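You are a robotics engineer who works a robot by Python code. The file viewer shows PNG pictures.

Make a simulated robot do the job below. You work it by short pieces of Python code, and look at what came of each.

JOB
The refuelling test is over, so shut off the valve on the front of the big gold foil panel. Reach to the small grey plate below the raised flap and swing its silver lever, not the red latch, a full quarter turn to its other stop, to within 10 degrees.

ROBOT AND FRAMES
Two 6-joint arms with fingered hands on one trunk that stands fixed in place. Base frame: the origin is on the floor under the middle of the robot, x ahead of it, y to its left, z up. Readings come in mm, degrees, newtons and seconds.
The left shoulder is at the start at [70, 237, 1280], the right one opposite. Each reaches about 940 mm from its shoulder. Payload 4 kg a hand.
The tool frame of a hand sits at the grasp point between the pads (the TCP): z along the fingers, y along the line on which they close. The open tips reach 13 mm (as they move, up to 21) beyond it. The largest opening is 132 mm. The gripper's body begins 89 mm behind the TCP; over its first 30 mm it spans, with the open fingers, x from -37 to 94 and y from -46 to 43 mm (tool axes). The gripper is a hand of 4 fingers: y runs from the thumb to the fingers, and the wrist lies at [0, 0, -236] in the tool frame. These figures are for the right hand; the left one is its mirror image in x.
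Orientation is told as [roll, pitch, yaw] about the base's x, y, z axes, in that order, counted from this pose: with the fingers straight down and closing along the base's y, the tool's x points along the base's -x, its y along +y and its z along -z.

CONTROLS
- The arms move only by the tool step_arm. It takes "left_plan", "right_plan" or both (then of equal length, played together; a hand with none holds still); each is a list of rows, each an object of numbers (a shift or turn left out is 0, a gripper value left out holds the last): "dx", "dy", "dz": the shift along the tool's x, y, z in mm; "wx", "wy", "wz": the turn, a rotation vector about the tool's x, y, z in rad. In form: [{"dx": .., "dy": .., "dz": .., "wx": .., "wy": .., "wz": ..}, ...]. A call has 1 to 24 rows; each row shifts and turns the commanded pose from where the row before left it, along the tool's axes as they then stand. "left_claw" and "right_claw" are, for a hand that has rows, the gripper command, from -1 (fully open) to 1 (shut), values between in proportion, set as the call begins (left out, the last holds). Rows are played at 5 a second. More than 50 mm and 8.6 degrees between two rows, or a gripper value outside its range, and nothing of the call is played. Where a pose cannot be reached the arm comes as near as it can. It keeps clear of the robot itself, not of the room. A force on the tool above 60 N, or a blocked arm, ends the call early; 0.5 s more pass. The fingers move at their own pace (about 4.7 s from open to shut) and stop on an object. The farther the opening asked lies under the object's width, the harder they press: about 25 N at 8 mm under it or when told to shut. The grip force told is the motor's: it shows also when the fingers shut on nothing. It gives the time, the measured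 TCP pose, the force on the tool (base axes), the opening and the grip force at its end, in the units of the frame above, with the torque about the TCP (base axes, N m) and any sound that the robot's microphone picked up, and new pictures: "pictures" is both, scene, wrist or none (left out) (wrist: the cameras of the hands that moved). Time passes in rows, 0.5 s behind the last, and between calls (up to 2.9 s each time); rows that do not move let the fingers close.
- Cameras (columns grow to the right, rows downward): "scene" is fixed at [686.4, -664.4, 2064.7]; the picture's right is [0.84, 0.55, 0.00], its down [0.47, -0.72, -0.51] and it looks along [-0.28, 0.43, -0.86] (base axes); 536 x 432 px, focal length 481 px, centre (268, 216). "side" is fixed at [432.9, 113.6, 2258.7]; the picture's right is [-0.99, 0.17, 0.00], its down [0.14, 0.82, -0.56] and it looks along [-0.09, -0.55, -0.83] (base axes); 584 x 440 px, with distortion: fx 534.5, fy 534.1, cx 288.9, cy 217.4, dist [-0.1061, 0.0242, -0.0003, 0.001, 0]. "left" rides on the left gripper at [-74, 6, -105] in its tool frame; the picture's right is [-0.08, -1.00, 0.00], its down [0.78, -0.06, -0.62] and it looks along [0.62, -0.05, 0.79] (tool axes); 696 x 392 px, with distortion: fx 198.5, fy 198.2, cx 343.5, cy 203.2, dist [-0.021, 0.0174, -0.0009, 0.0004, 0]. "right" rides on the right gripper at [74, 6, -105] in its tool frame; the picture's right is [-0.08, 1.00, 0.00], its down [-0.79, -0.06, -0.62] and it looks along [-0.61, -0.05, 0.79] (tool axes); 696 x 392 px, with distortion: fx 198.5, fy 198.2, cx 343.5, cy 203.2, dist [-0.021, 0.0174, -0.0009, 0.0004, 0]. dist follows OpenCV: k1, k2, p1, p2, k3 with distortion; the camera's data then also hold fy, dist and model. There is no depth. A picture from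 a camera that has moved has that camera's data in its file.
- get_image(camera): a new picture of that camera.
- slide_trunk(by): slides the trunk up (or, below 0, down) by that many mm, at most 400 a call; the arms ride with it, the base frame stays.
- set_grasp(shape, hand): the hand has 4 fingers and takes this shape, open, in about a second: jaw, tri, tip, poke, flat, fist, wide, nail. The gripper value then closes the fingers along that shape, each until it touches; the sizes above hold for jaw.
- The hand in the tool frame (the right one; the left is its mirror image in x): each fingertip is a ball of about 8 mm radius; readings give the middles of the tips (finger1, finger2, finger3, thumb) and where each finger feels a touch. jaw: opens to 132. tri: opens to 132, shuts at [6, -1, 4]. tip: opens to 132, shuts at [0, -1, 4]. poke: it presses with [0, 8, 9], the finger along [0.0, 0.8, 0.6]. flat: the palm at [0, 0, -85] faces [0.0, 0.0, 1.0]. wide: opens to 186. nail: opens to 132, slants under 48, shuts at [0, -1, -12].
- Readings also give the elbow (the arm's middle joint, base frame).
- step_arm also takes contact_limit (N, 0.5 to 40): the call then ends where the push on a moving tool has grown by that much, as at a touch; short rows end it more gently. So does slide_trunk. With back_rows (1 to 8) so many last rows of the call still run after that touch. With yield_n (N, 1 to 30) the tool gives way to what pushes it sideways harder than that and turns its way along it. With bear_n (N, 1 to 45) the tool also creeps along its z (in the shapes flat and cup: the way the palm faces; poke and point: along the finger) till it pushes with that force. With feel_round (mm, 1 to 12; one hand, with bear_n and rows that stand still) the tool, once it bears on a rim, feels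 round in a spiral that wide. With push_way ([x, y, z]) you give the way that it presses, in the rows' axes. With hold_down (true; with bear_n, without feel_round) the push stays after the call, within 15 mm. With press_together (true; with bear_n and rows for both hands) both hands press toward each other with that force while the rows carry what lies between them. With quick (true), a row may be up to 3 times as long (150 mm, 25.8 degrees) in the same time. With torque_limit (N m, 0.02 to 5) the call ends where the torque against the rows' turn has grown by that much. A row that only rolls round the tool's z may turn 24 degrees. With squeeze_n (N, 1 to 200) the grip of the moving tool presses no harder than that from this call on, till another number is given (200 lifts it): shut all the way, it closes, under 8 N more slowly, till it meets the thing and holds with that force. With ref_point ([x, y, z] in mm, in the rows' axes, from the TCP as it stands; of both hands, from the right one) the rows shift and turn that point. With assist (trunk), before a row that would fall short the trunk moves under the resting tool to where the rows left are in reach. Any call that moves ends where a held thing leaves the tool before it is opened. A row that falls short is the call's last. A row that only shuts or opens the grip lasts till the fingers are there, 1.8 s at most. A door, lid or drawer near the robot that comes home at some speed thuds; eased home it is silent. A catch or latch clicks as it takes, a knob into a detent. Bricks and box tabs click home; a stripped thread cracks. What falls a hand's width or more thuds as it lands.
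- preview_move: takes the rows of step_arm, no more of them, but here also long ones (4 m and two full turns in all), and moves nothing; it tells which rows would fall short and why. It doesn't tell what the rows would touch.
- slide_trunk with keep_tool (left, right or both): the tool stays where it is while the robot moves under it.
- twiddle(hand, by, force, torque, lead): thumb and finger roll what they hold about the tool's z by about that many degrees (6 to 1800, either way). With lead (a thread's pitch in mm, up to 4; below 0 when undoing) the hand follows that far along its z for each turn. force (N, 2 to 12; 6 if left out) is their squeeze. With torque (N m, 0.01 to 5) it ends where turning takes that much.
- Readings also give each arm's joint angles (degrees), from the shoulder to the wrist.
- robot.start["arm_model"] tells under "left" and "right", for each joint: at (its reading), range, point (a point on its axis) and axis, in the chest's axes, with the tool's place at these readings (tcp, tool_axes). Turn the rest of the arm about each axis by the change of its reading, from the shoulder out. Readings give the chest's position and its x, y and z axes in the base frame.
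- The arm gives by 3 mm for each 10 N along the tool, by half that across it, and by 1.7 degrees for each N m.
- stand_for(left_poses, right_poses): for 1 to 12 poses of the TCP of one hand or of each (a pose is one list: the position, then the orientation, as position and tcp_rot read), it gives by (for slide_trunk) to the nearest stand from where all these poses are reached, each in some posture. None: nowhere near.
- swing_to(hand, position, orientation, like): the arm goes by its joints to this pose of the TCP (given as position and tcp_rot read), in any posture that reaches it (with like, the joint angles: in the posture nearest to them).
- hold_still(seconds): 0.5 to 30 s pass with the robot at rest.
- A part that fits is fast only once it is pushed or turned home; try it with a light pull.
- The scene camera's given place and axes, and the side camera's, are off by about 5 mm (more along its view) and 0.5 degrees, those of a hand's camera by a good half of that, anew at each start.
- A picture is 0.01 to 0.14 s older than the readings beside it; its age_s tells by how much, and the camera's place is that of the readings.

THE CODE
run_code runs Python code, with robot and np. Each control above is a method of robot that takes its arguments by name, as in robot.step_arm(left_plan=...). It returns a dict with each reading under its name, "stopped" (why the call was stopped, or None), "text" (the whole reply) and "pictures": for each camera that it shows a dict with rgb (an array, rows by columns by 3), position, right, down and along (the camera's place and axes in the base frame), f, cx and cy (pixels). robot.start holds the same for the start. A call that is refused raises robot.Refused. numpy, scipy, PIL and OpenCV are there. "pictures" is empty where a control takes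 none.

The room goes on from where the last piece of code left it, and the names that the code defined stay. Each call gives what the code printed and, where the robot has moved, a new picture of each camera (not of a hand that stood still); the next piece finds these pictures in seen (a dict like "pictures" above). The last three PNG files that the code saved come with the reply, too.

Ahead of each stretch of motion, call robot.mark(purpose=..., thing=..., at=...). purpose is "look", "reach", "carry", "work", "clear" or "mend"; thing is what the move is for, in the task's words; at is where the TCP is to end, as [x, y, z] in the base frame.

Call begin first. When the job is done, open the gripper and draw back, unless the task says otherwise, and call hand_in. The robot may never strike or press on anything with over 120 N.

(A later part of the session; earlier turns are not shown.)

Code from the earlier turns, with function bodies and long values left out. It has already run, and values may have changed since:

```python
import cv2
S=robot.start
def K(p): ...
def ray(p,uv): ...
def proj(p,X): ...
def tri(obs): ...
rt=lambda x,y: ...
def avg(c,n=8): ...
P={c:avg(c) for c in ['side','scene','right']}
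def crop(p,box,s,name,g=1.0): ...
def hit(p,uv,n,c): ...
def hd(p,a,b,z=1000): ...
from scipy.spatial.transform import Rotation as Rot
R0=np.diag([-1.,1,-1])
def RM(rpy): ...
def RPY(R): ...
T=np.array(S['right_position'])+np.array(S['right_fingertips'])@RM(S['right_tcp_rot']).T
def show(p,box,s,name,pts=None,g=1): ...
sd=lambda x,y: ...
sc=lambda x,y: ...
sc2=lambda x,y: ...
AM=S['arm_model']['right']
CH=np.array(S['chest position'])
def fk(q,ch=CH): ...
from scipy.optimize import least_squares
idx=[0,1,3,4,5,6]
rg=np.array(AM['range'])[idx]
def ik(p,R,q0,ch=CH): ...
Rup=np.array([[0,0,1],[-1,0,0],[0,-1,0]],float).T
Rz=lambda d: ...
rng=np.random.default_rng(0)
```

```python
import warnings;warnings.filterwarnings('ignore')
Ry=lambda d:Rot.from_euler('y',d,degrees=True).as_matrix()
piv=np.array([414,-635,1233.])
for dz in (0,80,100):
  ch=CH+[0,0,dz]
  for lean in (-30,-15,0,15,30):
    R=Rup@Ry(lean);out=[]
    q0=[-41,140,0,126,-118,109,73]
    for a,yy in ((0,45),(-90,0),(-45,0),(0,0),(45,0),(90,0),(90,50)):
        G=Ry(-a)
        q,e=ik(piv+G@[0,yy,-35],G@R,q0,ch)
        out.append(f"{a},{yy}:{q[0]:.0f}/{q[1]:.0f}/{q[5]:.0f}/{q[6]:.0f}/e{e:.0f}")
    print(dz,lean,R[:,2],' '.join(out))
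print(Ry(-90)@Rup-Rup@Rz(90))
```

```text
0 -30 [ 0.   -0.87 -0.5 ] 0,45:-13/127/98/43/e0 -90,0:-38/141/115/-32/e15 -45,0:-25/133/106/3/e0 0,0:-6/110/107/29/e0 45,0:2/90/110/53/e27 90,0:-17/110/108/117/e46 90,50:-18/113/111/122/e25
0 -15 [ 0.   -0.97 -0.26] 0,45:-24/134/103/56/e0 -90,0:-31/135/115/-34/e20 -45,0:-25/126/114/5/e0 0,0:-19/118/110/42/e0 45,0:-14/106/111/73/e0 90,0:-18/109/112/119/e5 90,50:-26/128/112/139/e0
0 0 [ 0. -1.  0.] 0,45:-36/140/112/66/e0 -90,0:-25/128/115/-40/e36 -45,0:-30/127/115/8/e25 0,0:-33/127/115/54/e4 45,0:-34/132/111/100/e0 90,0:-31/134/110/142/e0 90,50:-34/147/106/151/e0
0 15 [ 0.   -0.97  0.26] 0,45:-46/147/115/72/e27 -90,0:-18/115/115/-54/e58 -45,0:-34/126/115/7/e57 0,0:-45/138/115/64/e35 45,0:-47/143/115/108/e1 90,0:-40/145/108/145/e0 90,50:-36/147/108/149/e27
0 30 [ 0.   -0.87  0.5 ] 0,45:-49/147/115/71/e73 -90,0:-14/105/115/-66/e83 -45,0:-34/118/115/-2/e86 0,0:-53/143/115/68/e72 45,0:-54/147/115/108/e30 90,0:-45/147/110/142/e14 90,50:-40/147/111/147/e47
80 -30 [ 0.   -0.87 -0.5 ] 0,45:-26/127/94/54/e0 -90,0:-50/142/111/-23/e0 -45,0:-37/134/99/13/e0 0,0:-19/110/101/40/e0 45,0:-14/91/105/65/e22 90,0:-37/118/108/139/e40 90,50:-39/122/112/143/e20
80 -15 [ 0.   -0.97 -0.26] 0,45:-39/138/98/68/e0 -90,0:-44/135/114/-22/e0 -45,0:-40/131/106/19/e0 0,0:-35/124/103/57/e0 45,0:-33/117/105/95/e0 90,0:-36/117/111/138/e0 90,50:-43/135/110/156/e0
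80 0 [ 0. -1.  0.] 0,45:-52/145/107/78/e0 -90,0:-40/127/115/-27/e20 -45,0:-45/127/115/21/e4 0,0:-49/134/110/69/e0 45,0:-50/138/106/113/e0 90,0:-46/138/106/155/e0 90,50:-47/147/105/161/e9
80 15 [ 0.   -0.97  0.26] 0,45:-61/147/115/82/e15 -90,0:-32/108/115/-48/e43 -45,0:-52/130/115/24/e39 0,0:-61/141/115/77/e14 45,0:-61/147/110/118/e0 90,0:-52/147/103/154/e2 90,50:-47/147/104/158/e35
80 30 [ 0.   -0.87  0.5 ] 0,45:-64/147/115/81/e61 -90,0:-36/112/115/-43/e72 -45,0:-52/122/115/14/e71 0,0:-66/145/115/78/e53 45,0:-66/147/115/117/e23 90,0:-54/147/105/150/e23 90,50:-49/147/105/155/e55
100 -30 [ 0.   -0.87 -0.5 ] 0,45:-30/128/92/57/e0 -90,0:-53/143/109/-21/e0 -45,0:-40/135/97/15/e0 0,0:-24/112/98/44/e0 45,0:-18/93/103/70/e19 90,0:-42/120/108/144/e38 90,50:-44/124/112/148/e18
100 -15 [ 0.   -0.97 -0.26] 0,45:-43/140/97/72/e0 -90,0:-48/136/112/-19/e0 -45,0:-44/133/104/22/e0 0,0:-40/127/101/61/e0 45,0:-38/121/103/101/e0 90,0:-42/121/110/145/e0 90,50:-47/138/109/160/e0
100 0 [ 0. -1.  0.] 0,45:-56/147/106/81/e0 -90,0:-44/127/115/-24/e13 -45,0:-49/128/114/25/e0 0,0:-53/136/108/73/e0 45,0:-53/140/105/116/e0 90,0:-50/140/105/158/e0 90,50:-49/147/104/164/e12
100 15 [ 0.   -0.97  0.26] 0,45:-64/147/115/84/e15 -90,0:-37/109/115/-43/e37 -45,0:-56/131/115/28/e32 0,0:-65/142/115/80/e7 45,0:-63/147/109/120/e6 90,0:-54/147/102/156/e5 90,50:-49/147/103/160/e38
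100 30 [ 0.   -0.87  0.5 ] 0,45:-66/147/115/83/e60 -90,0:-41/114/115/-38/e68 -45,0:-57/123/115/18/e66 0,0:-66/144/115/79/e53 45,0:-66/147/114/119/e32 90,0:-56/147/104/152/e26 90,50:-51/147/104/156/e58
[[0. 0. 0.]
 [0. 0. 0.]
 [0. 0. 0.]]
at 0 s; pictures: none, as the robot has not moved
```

```python
from scipy.spatial.transform import Slerp
def rows_from(p0,R0_,poses):
    rows=[];p,R=np.array(p0,float),R0_
    for p1,R1 in poses:
        d=R.T@(p1-p);w=Rot.from_matrix(R.T@R1).as_rotvec()
        rows.append(dict(dx=float(d[0]),dy=float(d[1]),dz=float(d[2]),wx=float(w[0]),wy=float(w[1]),wz=float(w[2])));p,R=p1,R1
    return rows
def line(p0,Ra,p1,Rb,n,ease=True):
    s=np.arange(1,n+1)/n
    if ease: s=.5*s+.5*(3*s**2-2*s**3)
    sl=Slerp([0,1],Rot.from_matrix([Ra,Rb]))
    return [(np.array(p0)+(np.array(p1)-np.array(p0))*k,sl(min(k,1)).as_matrix()) for k in s]
ch=CH+[0,0,90]
p0=np.array(S['right_position'])+[0,0,90];Ra=RM(S['right_tcp_rot'])
ppre=np.array([414,-565,1220.]);Rpre=Rup@Ry(-15)
q=np.array(AM['at'])
for p,R in line(p0,Ra,ppre,Rpre,20):
    q,e=ik(p,R,q,ch);print(p.round(),q.round(),round(e,1),fk(q,ch)[2][3].round(),fk(q,ch)[2][5].round())
R=Rup@Ry(-8)
for a,yy in ((0,45),(-90,0),(-45,0),(0,0),(45,0),(90,0),(98,0),(90,50),(90,80)):
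    G=Ry(-a);q,e=ik(piv+G@[0,yy,-26],G@R,[-41,140,0,126,-118,109,73],ch);print(a,yy,q.round(),round(e,1))
```

```text
[ 295. -438. 1487.] [ 27. 137.   0. 107. -40. 106. 100.] 0.0 [ -21. -480. 1618.] [ 301. -431. 1723.]
[ 299. -443. 1477.] [ 25. 137.   0. 108. -42. 105.  97.] 0.0 [ -13. -478. 1622.] [ 314. -427. 1712.]
[ 304. -448. 1466.] [ 23. 138.   0. 109. -44. 105.  94.] 0.0 [  -3. -476. 1627.] [ 327. -421. 1699.]
[ 310. -454. 1453.] [ 20. 139.   0. 110. -46. 104.  90.] 0.0 [   8. -473. 1633.] [ 342. -415. 1684.]
[ 316. -461. 1439.] [ 17. 139.   0. 111. -49. 103.  87.] 0.0 [  21. -469. 1639.] [ 357. -407. 1665.]
[ 323. -468. 1424.] [ 14. 140.   0. 113. -52. 102.  84.] 0.0 [  35. -465. 1645.] [ 372. -399. 1644.]
[ 330. -476. 1408.] [ 10. 141.   0. 114. -56. 100.  81.] 0.0 [  51. -460. 1650.] [ 386. -389. 1621.]
[ 338. -484. 1391.] [  6. 142.   0. 116. -59.  98.  78.] 0.0 [  69. -455. 1655.] [ 398. -380. 1595.]
[ 345. -492. 1374.] [  3. 143.   0. 118. -64.  96.  76.] 0.0 [  88. -449. 1659.] [ 409. -370. 1567.]
[ 353. -500. 1357.] [ -1. 145.   0. 120. -68.  95.  74.] 0.0 [ 108. -444. 1661.] [ 418. -361. 1538.]
[ 360. -508. 1340.] [ -6. 146.   0. 121. -72.  93.  73.] 0.0 [ 130. -438. 1661.] [ 424. -353. 1507.]
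[ 368. -516. 1323.] [-10. 146.   0. 123. -77.  92.  72.] 0.0 [ 152. -434. 1659.] [ 429. -346. 1476.]
[ 375. -524. 1307.] [-14. 147.   0. 124. -82.  91.  72.] 0.1 [ 174. -431. 1654.] [ 431. -341. 1445.]
[ 382. -531. 1291.] [-18. 147.   0. 125. -88.  91.  72.] 1.1 [ 194. -431. 1645.] [ 430. -337. 1416.]
[ 389. -538. 1276.] [-22. 147.   0. 126. -93.  91.  72.] 1.3 [ 213. -431. 1636.] [ 429. -335. 1387.]
[ 395. -545. 1262.] [-26. 147.   0. 127. -98.  91.  73.] 1.1 [ 232. -431. 1625.] [ 427. -333. 1360.]
[ 401. -551. 1249.] [ -30.  147.    0.  127. -103.   92.   73.] 0.3 [ 249. -431. 1613.] [ 424. -333. 1335.]
[ 406. -557. 1238.] [ -34.  147.    0.  127. -107.   93.   72.] 0.0 [ 262. -433. 1601.] [ 421. -333. 1314.]
[ 410. -561. 1228.] [ -37.  146.    0.  127. -111.   95.   72.] 0.0 [ 272. -436. 1590.] [ 417. -335. 1296.]
[ 414. -565. 1220.] [ -39.  146.    0.  127. -114.   96.   72.] 0.0 [ 280. -438. 1580.] [ 414. -337. 1281.]
0 45 [ -46.  142.    0.  123. -121.  102.   74.] 0.0
-90 0 [ -45.  132.    0.  119. -126.  114.  -22.] 0.0
-45 0 [ -43.  131.    0.  119. -127.  109.   21.] 0.0
0 0 [ -42.  129.    0.  120. -133.  106.   64.] 0.0
45 0 [ -42.  128.    0.  121. -140.  106.  106.] 0.0
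90 0 [ -43.  128.    0.  121. -145.  110.  150.] 0.0
98 0 [ -43.  128.    0.  121. -146.  111.  158.] 0.0
90 50 [ -47.  143.    0.  124. -130.  108.  163.] 0.0
90 80 [ -47.  147.    0.  128. -127.  107.  167.] 11.4
at 0 s; pictures: none, as the robot has not moved
```

```python
print('flap corner',tri([(P['side'],(202+1.5,98)),sc(840,825)]))
ppre=np.array([414,-575,1218.])
robot.mark(purpose='reach',thing='silver valve lever',at=[414,-632,1207])
r=robot.slide_trunk(by=90)
pose=lambda r:(np.array(r['right_position'],float),RM(r['right_tcp_rot']))
p0,Ra=pose(r)
rows=rows_from(p0,Ra,line(p0,Ra,ppre,Rpre,20))
pv=robot.preview_move(right_plan=rows);print(pv['text'],{k:v for k,v in pv.items() if k!='text'})
print(r['text'])
```

```text
flap corner (array([ 500.4, -671.2, 1515.7]), [34.2, 34.2])
every row is in reach
right fingertips at the last pose, as now bent (base frame): [[339.0, -585.0, 1240.0], [339.0, -579.0, 1218.0], [339.0, -573.0, 1196.0], [488.0, -578.0, 1218.0]] {'stopped': None, 'every row is in reach': '', 'right fingertips at the last pose, as now bent (base frame)': [[339.0, -585.0, 1240.0], [339.0, -579.0, 1218.0], [339.0, -573.0, 1196.0], [488.0, -578.0, 1218.0]], 'pictures': {}}
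t: 1.7
left_position: [435.7, 370.8, 1322.5]
left_tcp_rot: [-0.1, 0.1, 0.0]
left_force: [-0.4, -0.2, 0.0]
left_ft_torque: [-0.01, 0.03, 0.01]
left_gripper_width: 131.8
left_finger_force: 0.0
left_shape: jaw
left_fingertips: [[-22.8, 74.3, 4.7], [-0.2, 74.0, 5.3], [23.3, 74.1, 4.9], [-0.2, -76.4, 3.8]]
left_joint angles: [-2.7, 146.7, 0.0, 114.6, -36.4, 67.0, -75.7]
left_elbow: [115.5, 433.6, 1666.5]
right_position: [291.2, -435.0, 1493.3]
right_tcp_rot: [0.0, -0.1, 0.0]
right_force: [0.0, 0.4, -0.5]
right_ft_torque: [0.02, -0.03, -0.03]
right_gripper_width: 131.9
right_finger_force: 0.0
right_shape: jaw
right_fingertips: [[23.0, 73.8, 5.0], [-0.2, 73.7, 5.3], [-23.1, 74.8, 5.1], [-0.5, -74.8, 4.5]]
right_joint angles: [28.7, 136.7, 0.0, 107.0, -38.6, 105.8, 102.0]
right_elbow: [-26.5, -482.0, 1612.4]
trunk travel left (down, up): [-852.0, 88.0]
chest position: [1.4, -0.4, 1370.2]
chest axes: [[1.0, 0.0, -0.0005], [0.0, 1.0, 0.0001], [0.0005, -0.0001, 1.0]]
at 2 s; pictures: scene, right, left, side
```

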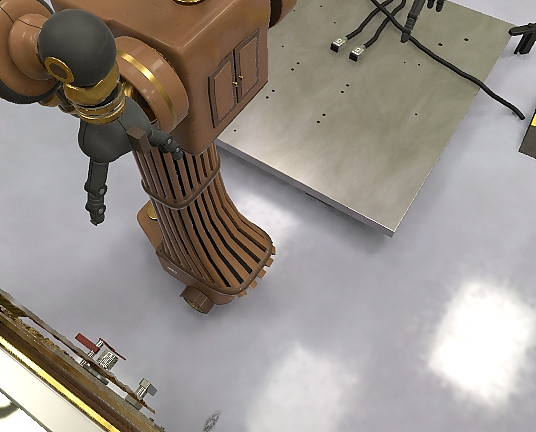

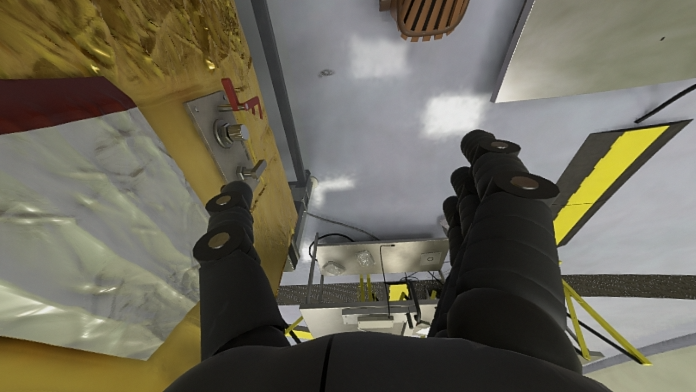

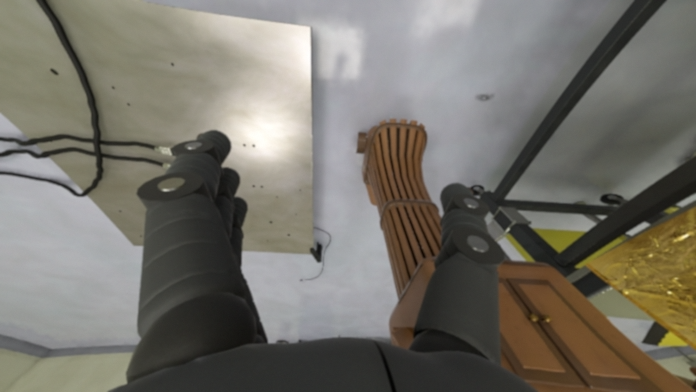

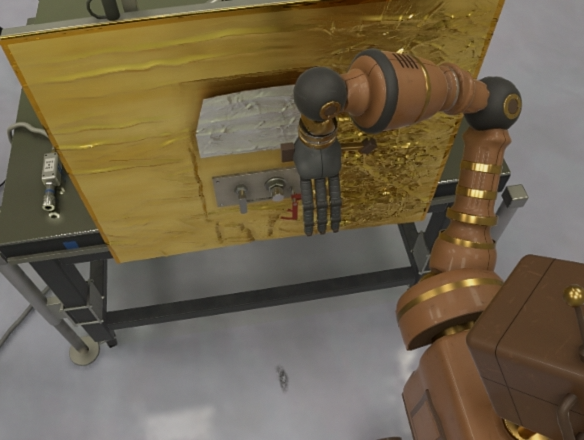

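```python
P1=avg('right')
crop(P1,(180,70,290,200),8,'a.png',.8)
print('flap top corner',tri([(P['side'],(202+1.5,98)),(P1,(147,360))]))
print('flap mid corner',tri([(P['side'],(195+1.5,132)),sc(840,825)]))
print('flap low corner',tri([(P['side'],(200+1.5,157)),sc(840,825)]))
```

```text
flap top corner (array([ 469.5, -664.8, 1535. ]), [3.3, 3.3])
flap mid corner (array([ 503.9, -664.9, 1442.2]), [10.4, 10.4])
flap low corner (array([ 494.5, -661.3, 1372.9]), [0.4, 0.4])
at 2 s; pictures: a.png
```

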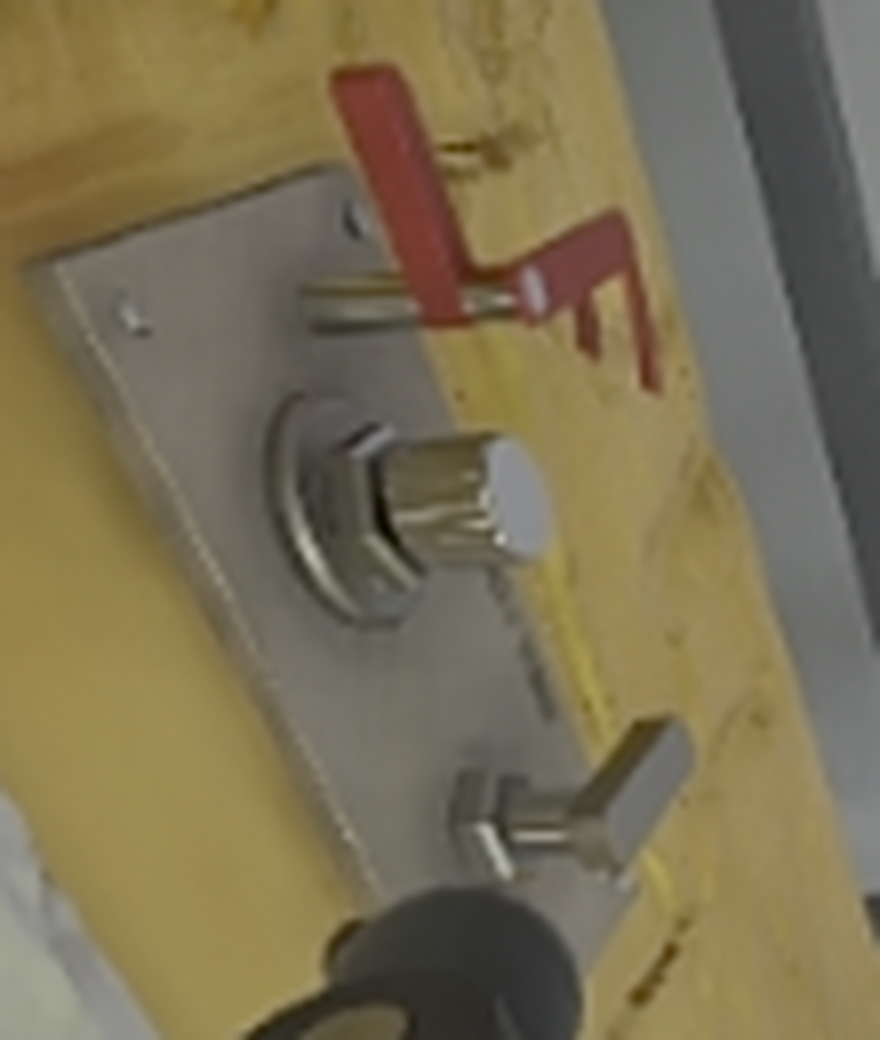

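```python
def rep(r):
    print('stopped:',r['stopped'])
    print('\n'.join(l for l in r['text'].split('\n') if not l.startswith(('left','chest','trunk'))))
r=robot.step_arm(right_plan=rows,right_claw=0.25);rep(r)
P2=avg('right');P2s=avg('scene');P2d=avg('side')
crop(P2,(250,60,450,240),6,'a.png',.8)
```

```text
stopped: None
t: 6.2
right_position: [412.9, -573.3, 1219.0]
right_tcp_rot: [-0.1, 74.9, 90.0]
right_force: [0.1, -0.1, -0.3]
right_ft_torque: [0.0, -0.01, 0.0]
right_gripper_width: 49.6
right_finger_force: 0.1
right_shape: jaw
right_fingertips: [[22.2, 32.7, 5.0], [-0.2, 32.8, 4.2], [-22.3, 32.0, 4.6], [-0.2, -33.9, 3.2]]
right_joint angles: [-38.2, 142.4, 0.0, 126.8, -116.3, 97.2, 70.3]
right_elbow: [269.8, -454.7, 1575.2]
right joints allow a turn about the tool's z of: [100.0, -240.0]
at 6 s; pictures: scene, right, side, a.png
```

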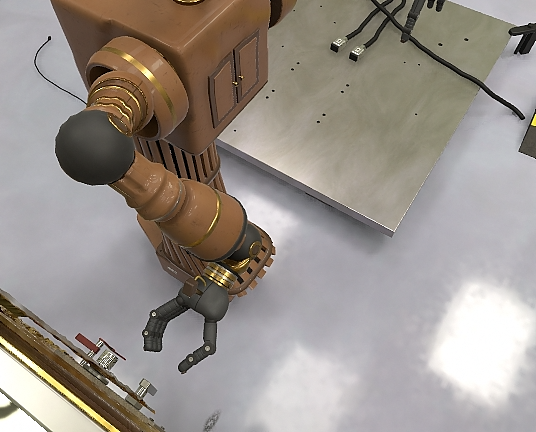

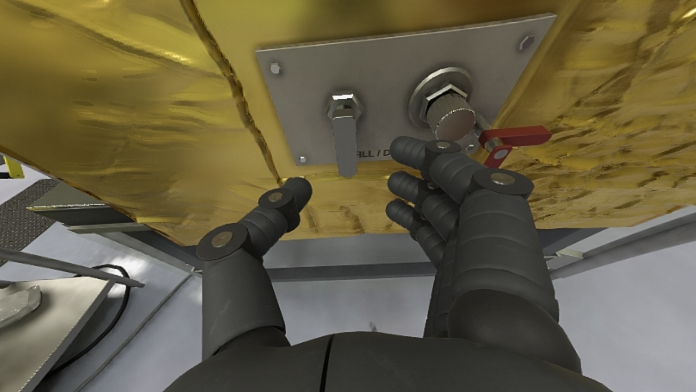

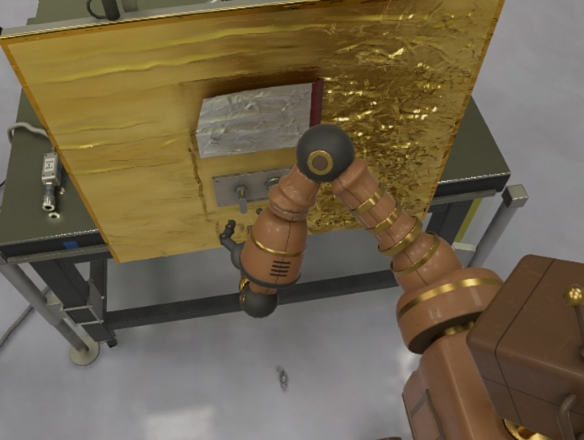

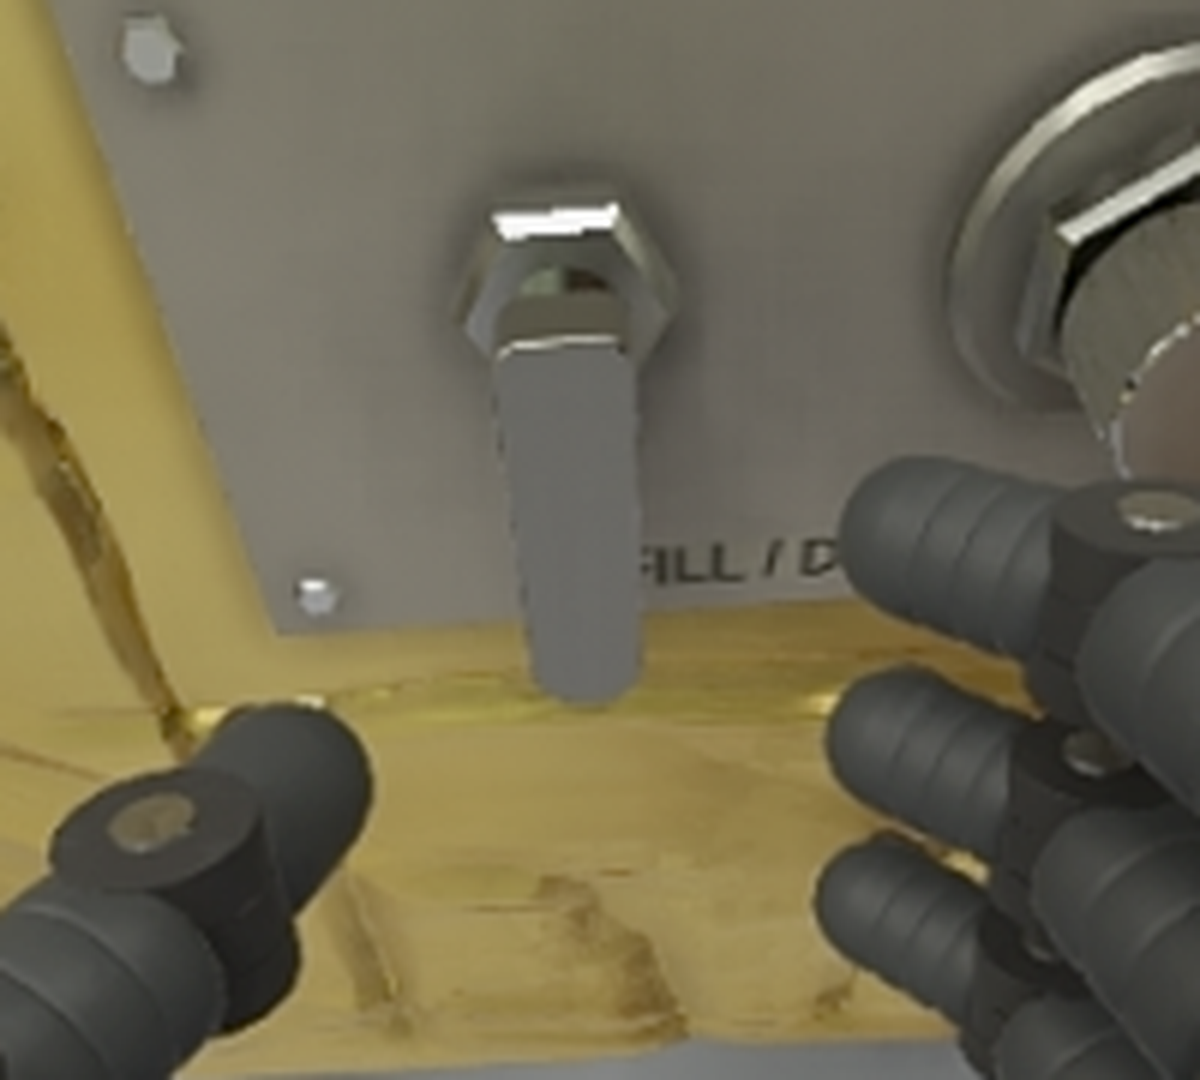

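```python
r2=lambda x,y:(P2,(250+x/6-.5,60+y/6-.5))
r1=lambda x,y:(P1,(180+x/8-.5,70+y/8-.5))
for nm,o in dict(top=[r2(562,347),r1(615,858),sd(452,405),sc2(590,255)],
  tip=[r2(588,705),r1(688,738),sd(468,585)],
  screwTL=[r2(152,55),sd(153,207)],
  screwBL=[r2(316,598),r1(624,885),sd(200,478)],
  cap=[(P2,(455,125)),r1(520,497),sd(876,395),sc(500,350),rt(612,490)],
  redpiv=[(P2,(501,154)),r1(535,290),sd(1082,468),rt(622,302)],
  screwTR=[(P2,(527,42)),r1(135,315),rt(203,340)]).items():
    print(nm,tri(o),tri(o[:2]))
p,R=pose(r);T=p+np.array(r['right_fingertips'])@R.T;print(T)
show(P2,(250,100,450,260),6,'a.png',T,.8)
show(P2s,(120,300,220,410),10,'b.png',T,.7)
show(P2d,(205,170,285,250),12,'c.png',T,.7)
for y in (-668,-672,-676,-680,-684):
    print(y,'hex front',hit(*r2(466,322),[0,1,0],y),hit(*r2(668,312),[0,1,0],y),'hex back',hit(*r2(456,298),[0,1,0],y-8),hit(*r2(678,288),[0,1,0],y-8))
for y in (-626,-630,-634):
    print(y,[hit(*r2(*uv),[0,1,0],y).round(1) for uv in [(562,347),(588,705),(495,390),(637,380),(532,670),(645,665)]])
```

```text
top (array([ 413.5, -628.3, 1240.4]), [2.3, 3.5, 3.0, 1.2]) (array([ 411.7, -622.5, 1243.6]), [0.8, 0.8])
tip (array([ 412.6, -627. , 1179. ]), [0.9, 3.5, 4.1]) (array([ 410.9, -623.5, 1181. ]), [1.3, 1.3])
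screwTL (array([ 465.7, -677.1, 1258.5]), [0.7, 0.7]) (array([ 465.7, -677.1, 1258.5]), [0.7, 0.7])
screwBL (array([ 464.4, -668.5, 1170.3]), [1.4, 4.2, 4.5]) (array([ 460.2, -661. , 1175.9]), [0.7, 0.7])
cap (array([ 327.6, -626.1, 1225.3]), [2.0, 4.0, 4.9, 1.2, 2.8]) (array([ 327.1, -623. , 1227.4]), [2.5, 2.5])
redpiv (array([ 287.5, -614.6, 1205.5]), [0.3, 3.7, 5.6, 2.5]) (array([ 287.4, -612.7, 1205.4]), [2.0, 2.0])
screwTR (array([ 275.1, -667.4, 1261.1]), [1.5, 1.6, 1.2]) (array([ 276. , -666.5, 1261.5]), [1.3, 1.3])
[[ 380.21 -583.97 1239.12]
 [ 380.11 -577.36 1217.7 ]
 [ 380.91 -571.99 1196.26]
 [ 446.81 -576.28 1217.99]]
-668 hex front [ 426.79 -668.   1222.41] [ 395.67 -668.   1221.34] hex back [ 428.68 -676.   1222.17] [ 393.53 -676.   1220.79]
-672 hex front [ 427.22 -672.   1220.25] [ 395.4  -672.   1219.16] hex back [ 429.14 -680.   1220.1 ] [ 393.22 -680.   1218.69]
-676 hex front [ 427.66 -676.   1218.09] [ 395.13 -676.   1216.98] hex back [ 429.59 -684.   1218.03] [ 392.92 -684.   1216.59]
-680 hex front [ 428.09 -680.   1215.94] [ 394.86 -680.   1214.8 ] hex back [ 430.05 -688.   1215.96] [ 392.61 -688.   1214.49]
-684 hex front [ 428.52 -684.   1213.78] [ 394.59 -684.   1212.62] hex back [ 430.5  -692.   1213.89] [ 392.31 -692.   1212.39]
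-626 [array([ 411.2, -626. , 1241. ]), array([ 411.7, -626. , 1179.8]), array([ 419.9, -626. , 1236.1]), array([ 402.4, -626. , 1235.9]), array([ 419.9, -626. , 1188.3]), array([ 402.4, -626. , 1187.7])]
-630 [array([ 411.3, -630. , 1238.7]), array([ 411.8, -630. , 1175.7]), array([ 420.3, -630. , 1233.6]), array([ 402.2, -630. , 1233.5]), array([ 420.3, -630. , 1184.5]), array([ 402.2, -630. , 1183.9])]
-634 [array([ 411.4, -634. , 1236.4]), array([ 412. , -634. , 1171.6]), array([ 420.6, -634. , 1231.2]), array([ 402., -634., 1231.]), array([ 420.7, -634. , 1180.6]), array([ 402.1, -634. , 1180. ])]
at 6 s; pictures: a.png, b.png, c.png
```

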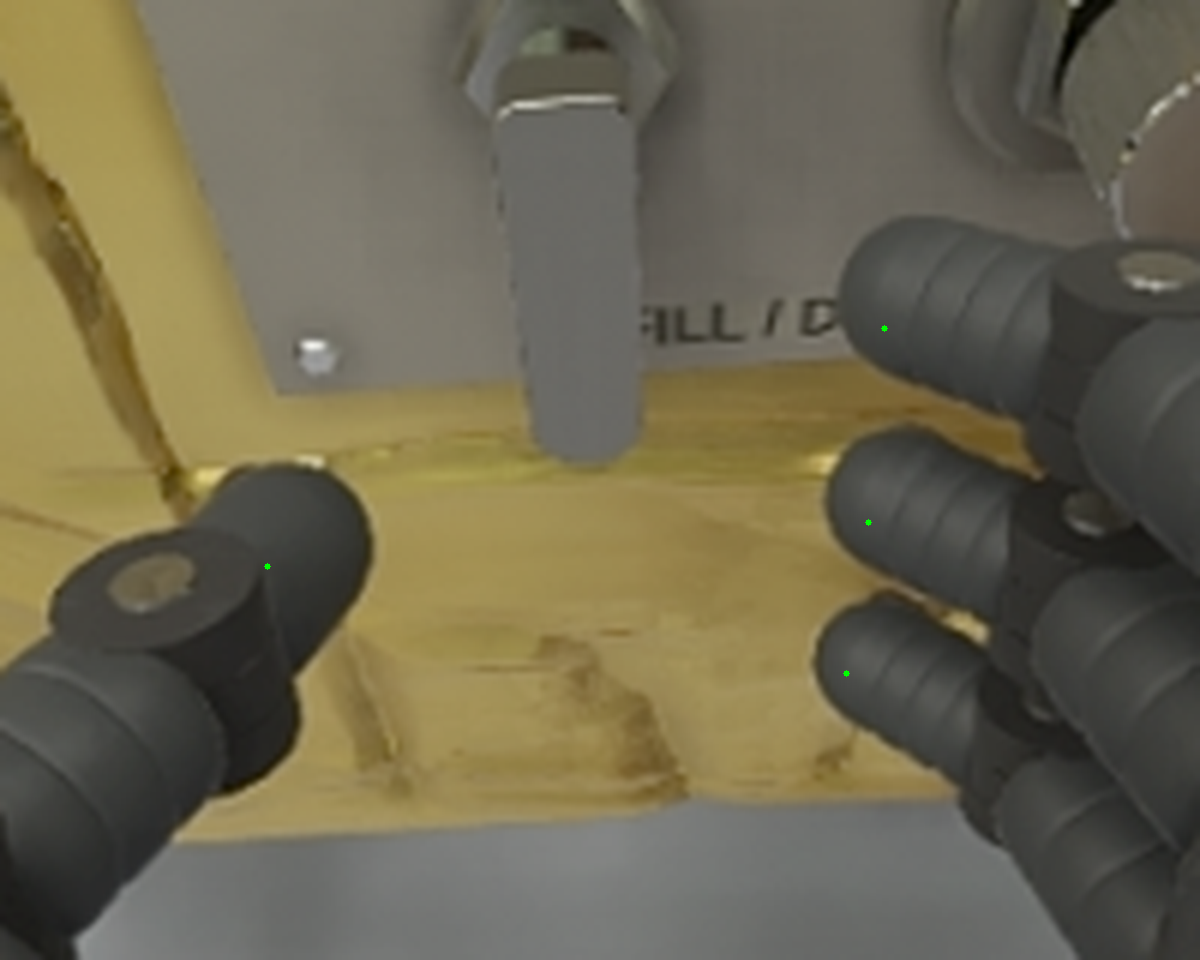

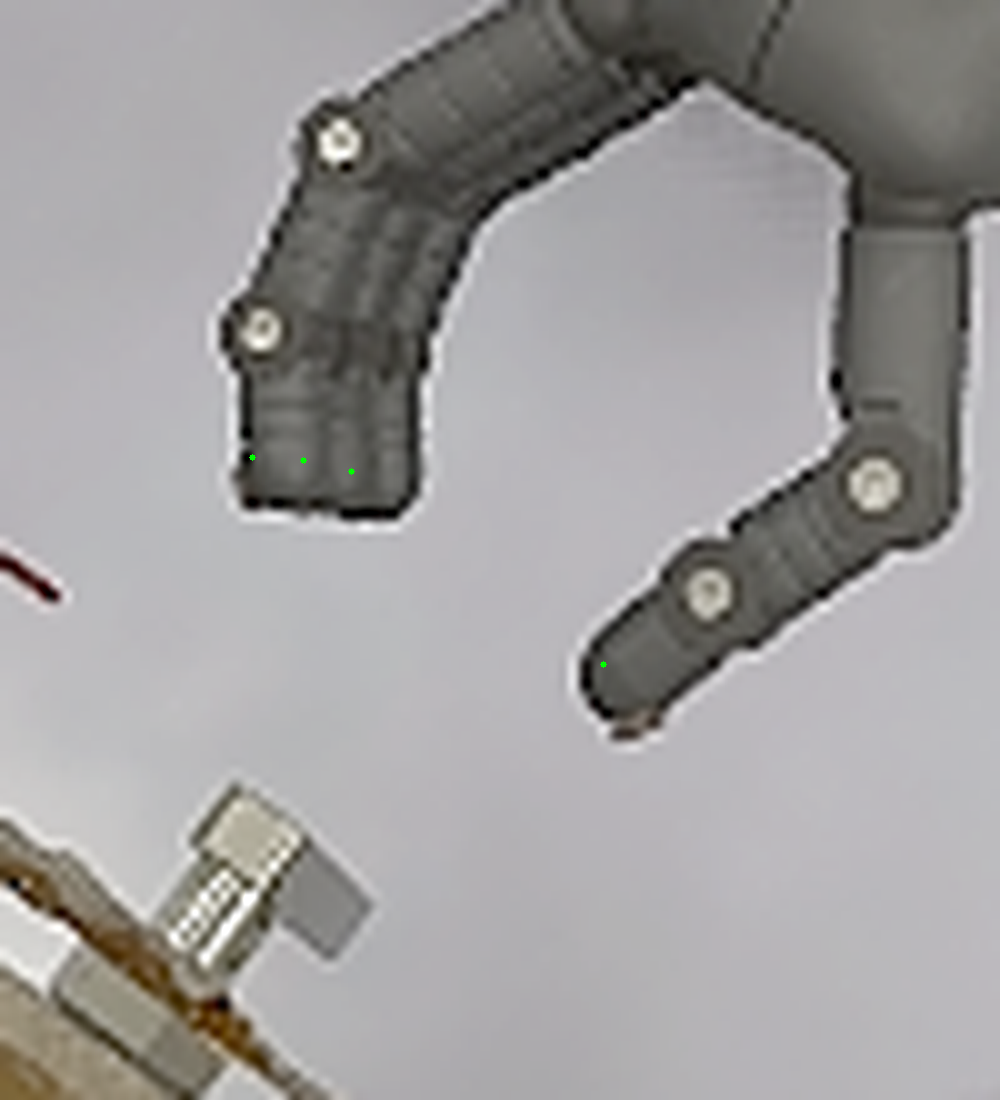

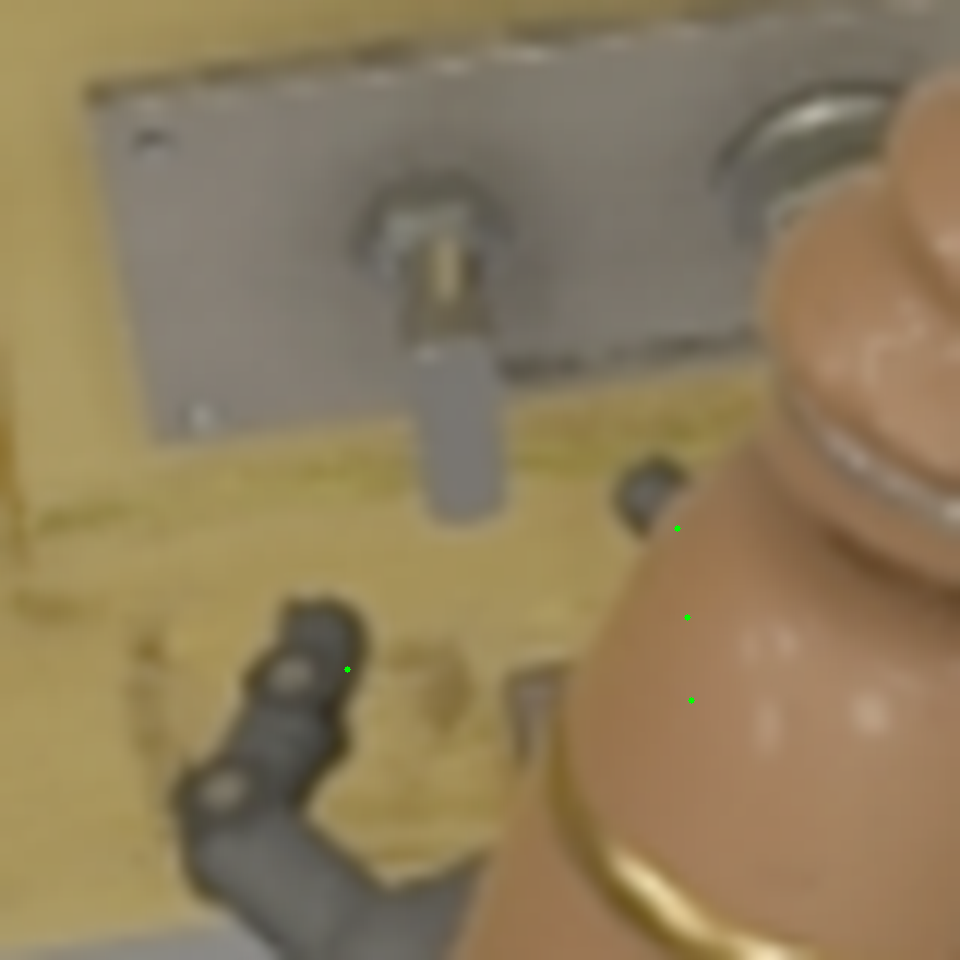

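```python
def adj(p,x):
    q=dict(p);B=np.stack([p['right'],p['down'],p['along']],1)
    q['position']=p['position']+B@x[:3];B2=B@Rot.from_rotvec(np.radians(x[3:6])).as_matrix()
    q['right'],q['down'],q['along']=B2.T;return q
D=lambda x,y:(0,P['side'],(205+x/12-.5,165+y/12-.5))
C=lambda x,y:(1,P['scene'],(50+x/8-.5,310+y/8-.5))
C2=lambda x,y:(1,P['scene'],(110+x/16-.5,365+y/16-.5))
H=lambda o:(2,)+tuple(o)
pts=dict(top=[H(r2(562,347)),H(r1(615,858)),D(452,405),C2(590,255)],
 tip=[H(r2(588,705)),H(r1(688,738)),D(468,585)],
 sTL=[H(r2(152,55)),D(153,210)],
 sBL=[H(r2(316,598)),H(r1(624,885)),D(200,482)],
 cap=[(2,P2,(455,125)),H(r1(520,497)),D(876,395),C(500,350),H(rt(612,490))],
 redpiv=[(2,P2,(501,154)),H(r1(535,290)),D(1082,468),H(rt(622,302))],
 redtip=[D(912,632),C(606,398),H(rt(752,378)),H(r1(653,390))],
 sTR=[(2,P2,(527,42)),H(r1(135,315)),H(rt(203,340))],
 pBL=[H(r2(277,633)),D(158,505)],
 hexc=[H(r2(567,317)),H(r1(517,828)),D(436,305)])
T0=np.array(S['right_position'])+np.array(S['right_fingertips'])@RM(S['right_tcp_rot']).T
h=lambda x,y:(2,P2,(250+x/6-.5,100+y/6-.5))
known=[(T[0],h(917,293)),(T[1],h(893,495)),(T[2],h(868,655)),(T[3],h(293,545)),
 (T[3],(1,P2s,(120+62.8-.5,300+67.5-.5))),(T[0],(1,P2s,(120+28-.5,300+47-.5))),(T[2],(1,P2s,(120+38.3-.5,300+48.3-.5))),
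 (T[3],(0,P2d,(205+323/12-.5,170+640/12-.5))),(T[0],(0,P2d,(205+653/12-.5,170+497/12-.5)))]
names=list(pts)
X0=np.concatenate([tri([o[1:] for o in pts[n]])[0] for n in names])
def res(x):
    cs=x[:18].reshape(3,6);X=x[18:].reshape(-1,3);e=[]
    for n,Xi in zip(names,X):
        for c,p_,uv in pts[n]: e+=list((proj(adj(p_,cs[c]),Xi)[0]-uv)/.7)
    for Xi,(c,p_,uv) in known: e+=list((proj(adj(p_,cs[c]),Xi)[0]-uv)/(1.2 if c==2 else .7))
    e+=list(cs[0]/[5,5,8,.5,.5,.5])+list(cs[1]/[5,5,8,.5,.5,.5])+list(cs[2]/[3,3,4,.3,.3,.3])
    return np.array(e)
sol=least_squares(res,np.r_[np.zeros(18),X0],loss='soft_l1')
CS=sol.x[:18].reshape(3,6);print(CS,np.sqrt(np.mean(sol.fun**2)))
XX=dict(zip(names,sol.x[18:].reshape(-1,3)))
for n in names: print(n,XX[n])
yf=XX['top'][1];Pa=adj(P2,CS[2]);Ps=adj(P['scene'],CS[1])
print([hit(Pa,r2(*uv)[1],[0,1,0],yf).round(1) for uv in [(562,347),(588,705),(495,390),(637,380),(532,670),(645,665)]])
print('thickness',hit(Ps,C2(760,410)[2],[0,0,1],1183),hit(Ps,C2(692,497)[2],[0,0,1],1183),hit(Pa,r2(560,293)[1],[0,0,1],XX['top'][2]))
print('plate top edge',hd(Pa,(256,50),(557,14),1270))
```

```text
[[ 0.51  0.75 -0.23 -0.25  0.21  0.07]
 [ 0.75 -1.58 -3.85  0.11 -0.35  0.02]
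 [-2.51  2.88  2.15  0.21 -0.01 -0.03]] 0.6140854374948371
top [ 414.24 -628.59 1236.41]
tip [ 414.56 -628.09 1174.4 ]
sTL [ 465.84 -669.59 1258.3 ]
sBL [ 465.83 -667.75 1167.73]
cap [ 329.15 -627.04 1223.61]
redpiv [ 288.79 -616.24 1201.51]
redtip [ 325.08 -618.28 1148.12]
sTR [ 277.05 -670.38 1258.66]
pBL [ 476.18 -669.94 1158.01]
hexc [ 413.9  -660.21 1223.26]
[array([ 414.1, -628.6, 1236.4]), array([ 414.6, -628.6, 1173.9]), array([ 423. , -628.6, 1231.4]), array([ 405. , -628.6, 1231.2]), array([ 423. , -628.6, 1182.6]), array([ 405.1, -628.6, 1182.1])]
thickness [ 423.62 -629.13 1183.  ] [ 423.31 -640.29 1183.  ] [ 414.14 -641.63 1236.41]
plate top edge (array([ 477., -674., 1270.]), array([ 264., -675., 1270.]), np.float64(-179.70393259097634))
at 6 s; pictures: none, as the robot has not moved
```

```python
piv=np.array([414.0,-634.5,1223.5])
pg=np.array([413.7,-631.5,1205.]);Rg=Rup@Ry(-7)
robot.mark(purpose='reach',thing='silver valve lever',at=pg.tolist())
p0,Ra=pose(r)
r=robot.step_arm(right_plan=rows_from(p0,Ra,line(p0,Ra,pg,Rg,10)),right_claw=0.4,contact_limit=8);rep(r)
P3=avg('right');P3s=avg('scene')
crop(P3,(250,100,450,260),6,'a.png',.8);crop(P3s,(100,340,200,425),10,'b.png',.8)
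```

```text
stopped: None
t: 9.0
right_position: [414.8, -631.6, 1205.2]
right_tcp_rot: [3.0, 82.9, 92.8]
right_force: [0.0, 0.3, -0.1]
right_ft_torque: [0.01, -0.03, -0.04]
right_gripper_width: 38.2
right_finger_force: 0.2
right_shape: jaw
right_fingertips: [[22.5, 27.7, 6.2], [-0.5, 28.2, 5.6], [-23.4, 27.9, 5.9], [-0.5, -28.9, 2.9]]
right_joint angles: [-44.1, 131.6, 0.0, 120.1, -131.0, 105.7, 65.9]
right_elbow: [259.6, -503.2, 1518.1]
right joints allow a turn about the tool's z of: [100.0, -230.0]
at 9 s; pictures: scene, right, side, a.png, b.png
```

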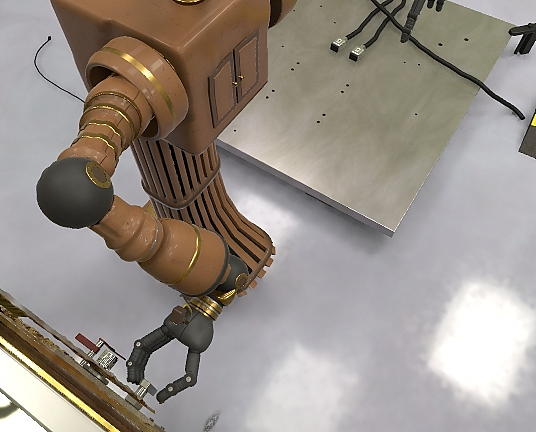

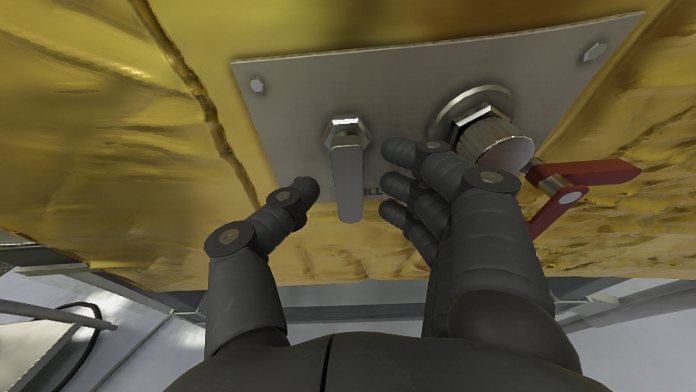

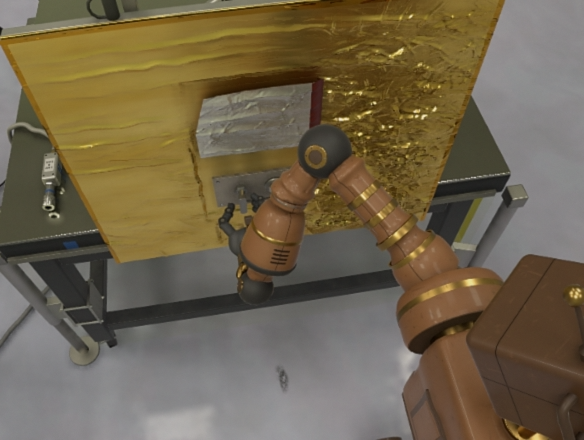

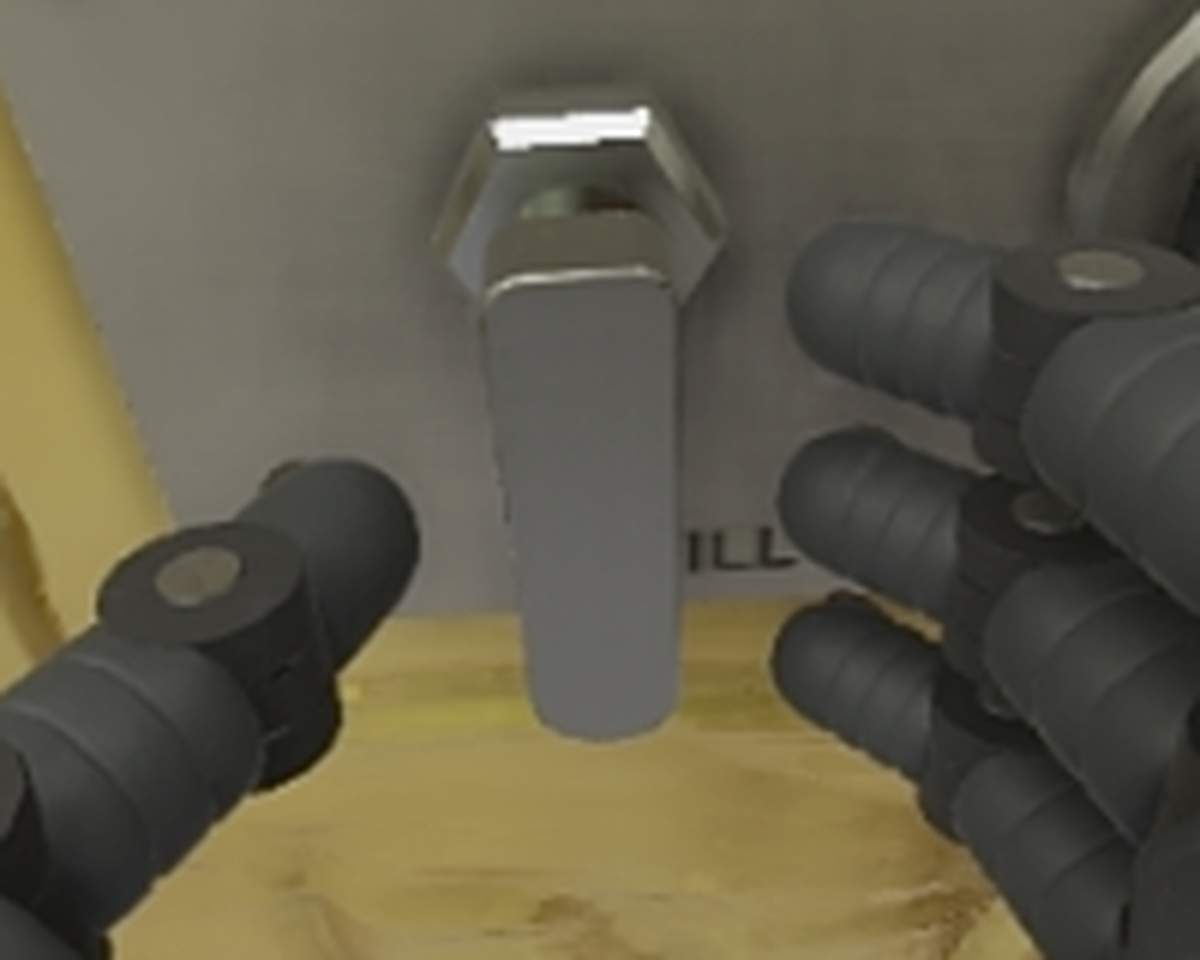

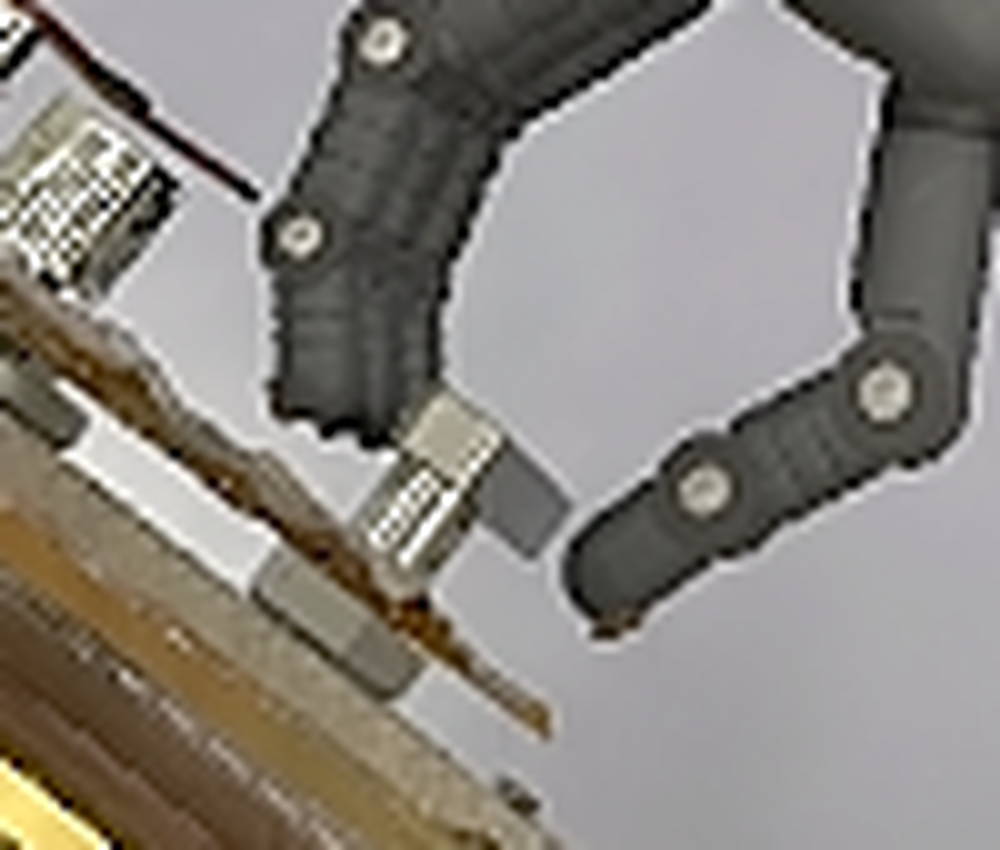

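```python
r=robot.step_arm(right_plan=[{}],right_claw=1,squeeze_n=18);rep(r)
P4=avg('right');P4s=avg('scene')
crop(P4,(250,100,450,260),6,'a.png',.8);crop(P4s,(100,340,200,425),10,'b.png',.8)
```

```text
stopped: None
t: 10.7
right_position: [413.6, -632.2, 1204.3]
right_tcp_rot: [2.5, 83.0, 92.3]
right_force: [-2.0, -1.6, 0.7]
right_mean force: [-0.85, -0.13, 0.02]
right_ft_torque: [-0.03, 0.01, -0.04]
right_gripper_width: 14.4
right_finger_force: 17.8
right_shape: jaw
right_fingertips: [[22.7, 13.8, 5.8], [0.3, 14.2, 5.1], [-23.2, 14.1, 4.7], [0.7, -16.6, 3.0]]
right_touch: [[22.9, 8.3, 4.3], [0.2, 8.1, 4.9], [-23.1, 7.5, 5.5], [0.6, -10.2, 2.8]]
right_joint angles: [-44.1, 131.5, 0.0, 120.1, -131.0, 105.8, 65.9]
right_elbow: [259.6, -503.2, 1518.1]
right joints allow a turn about the tool's z of: [100.0, -230.0]
at 11 s; pictures: scene, right, side, a.png, b.png
```

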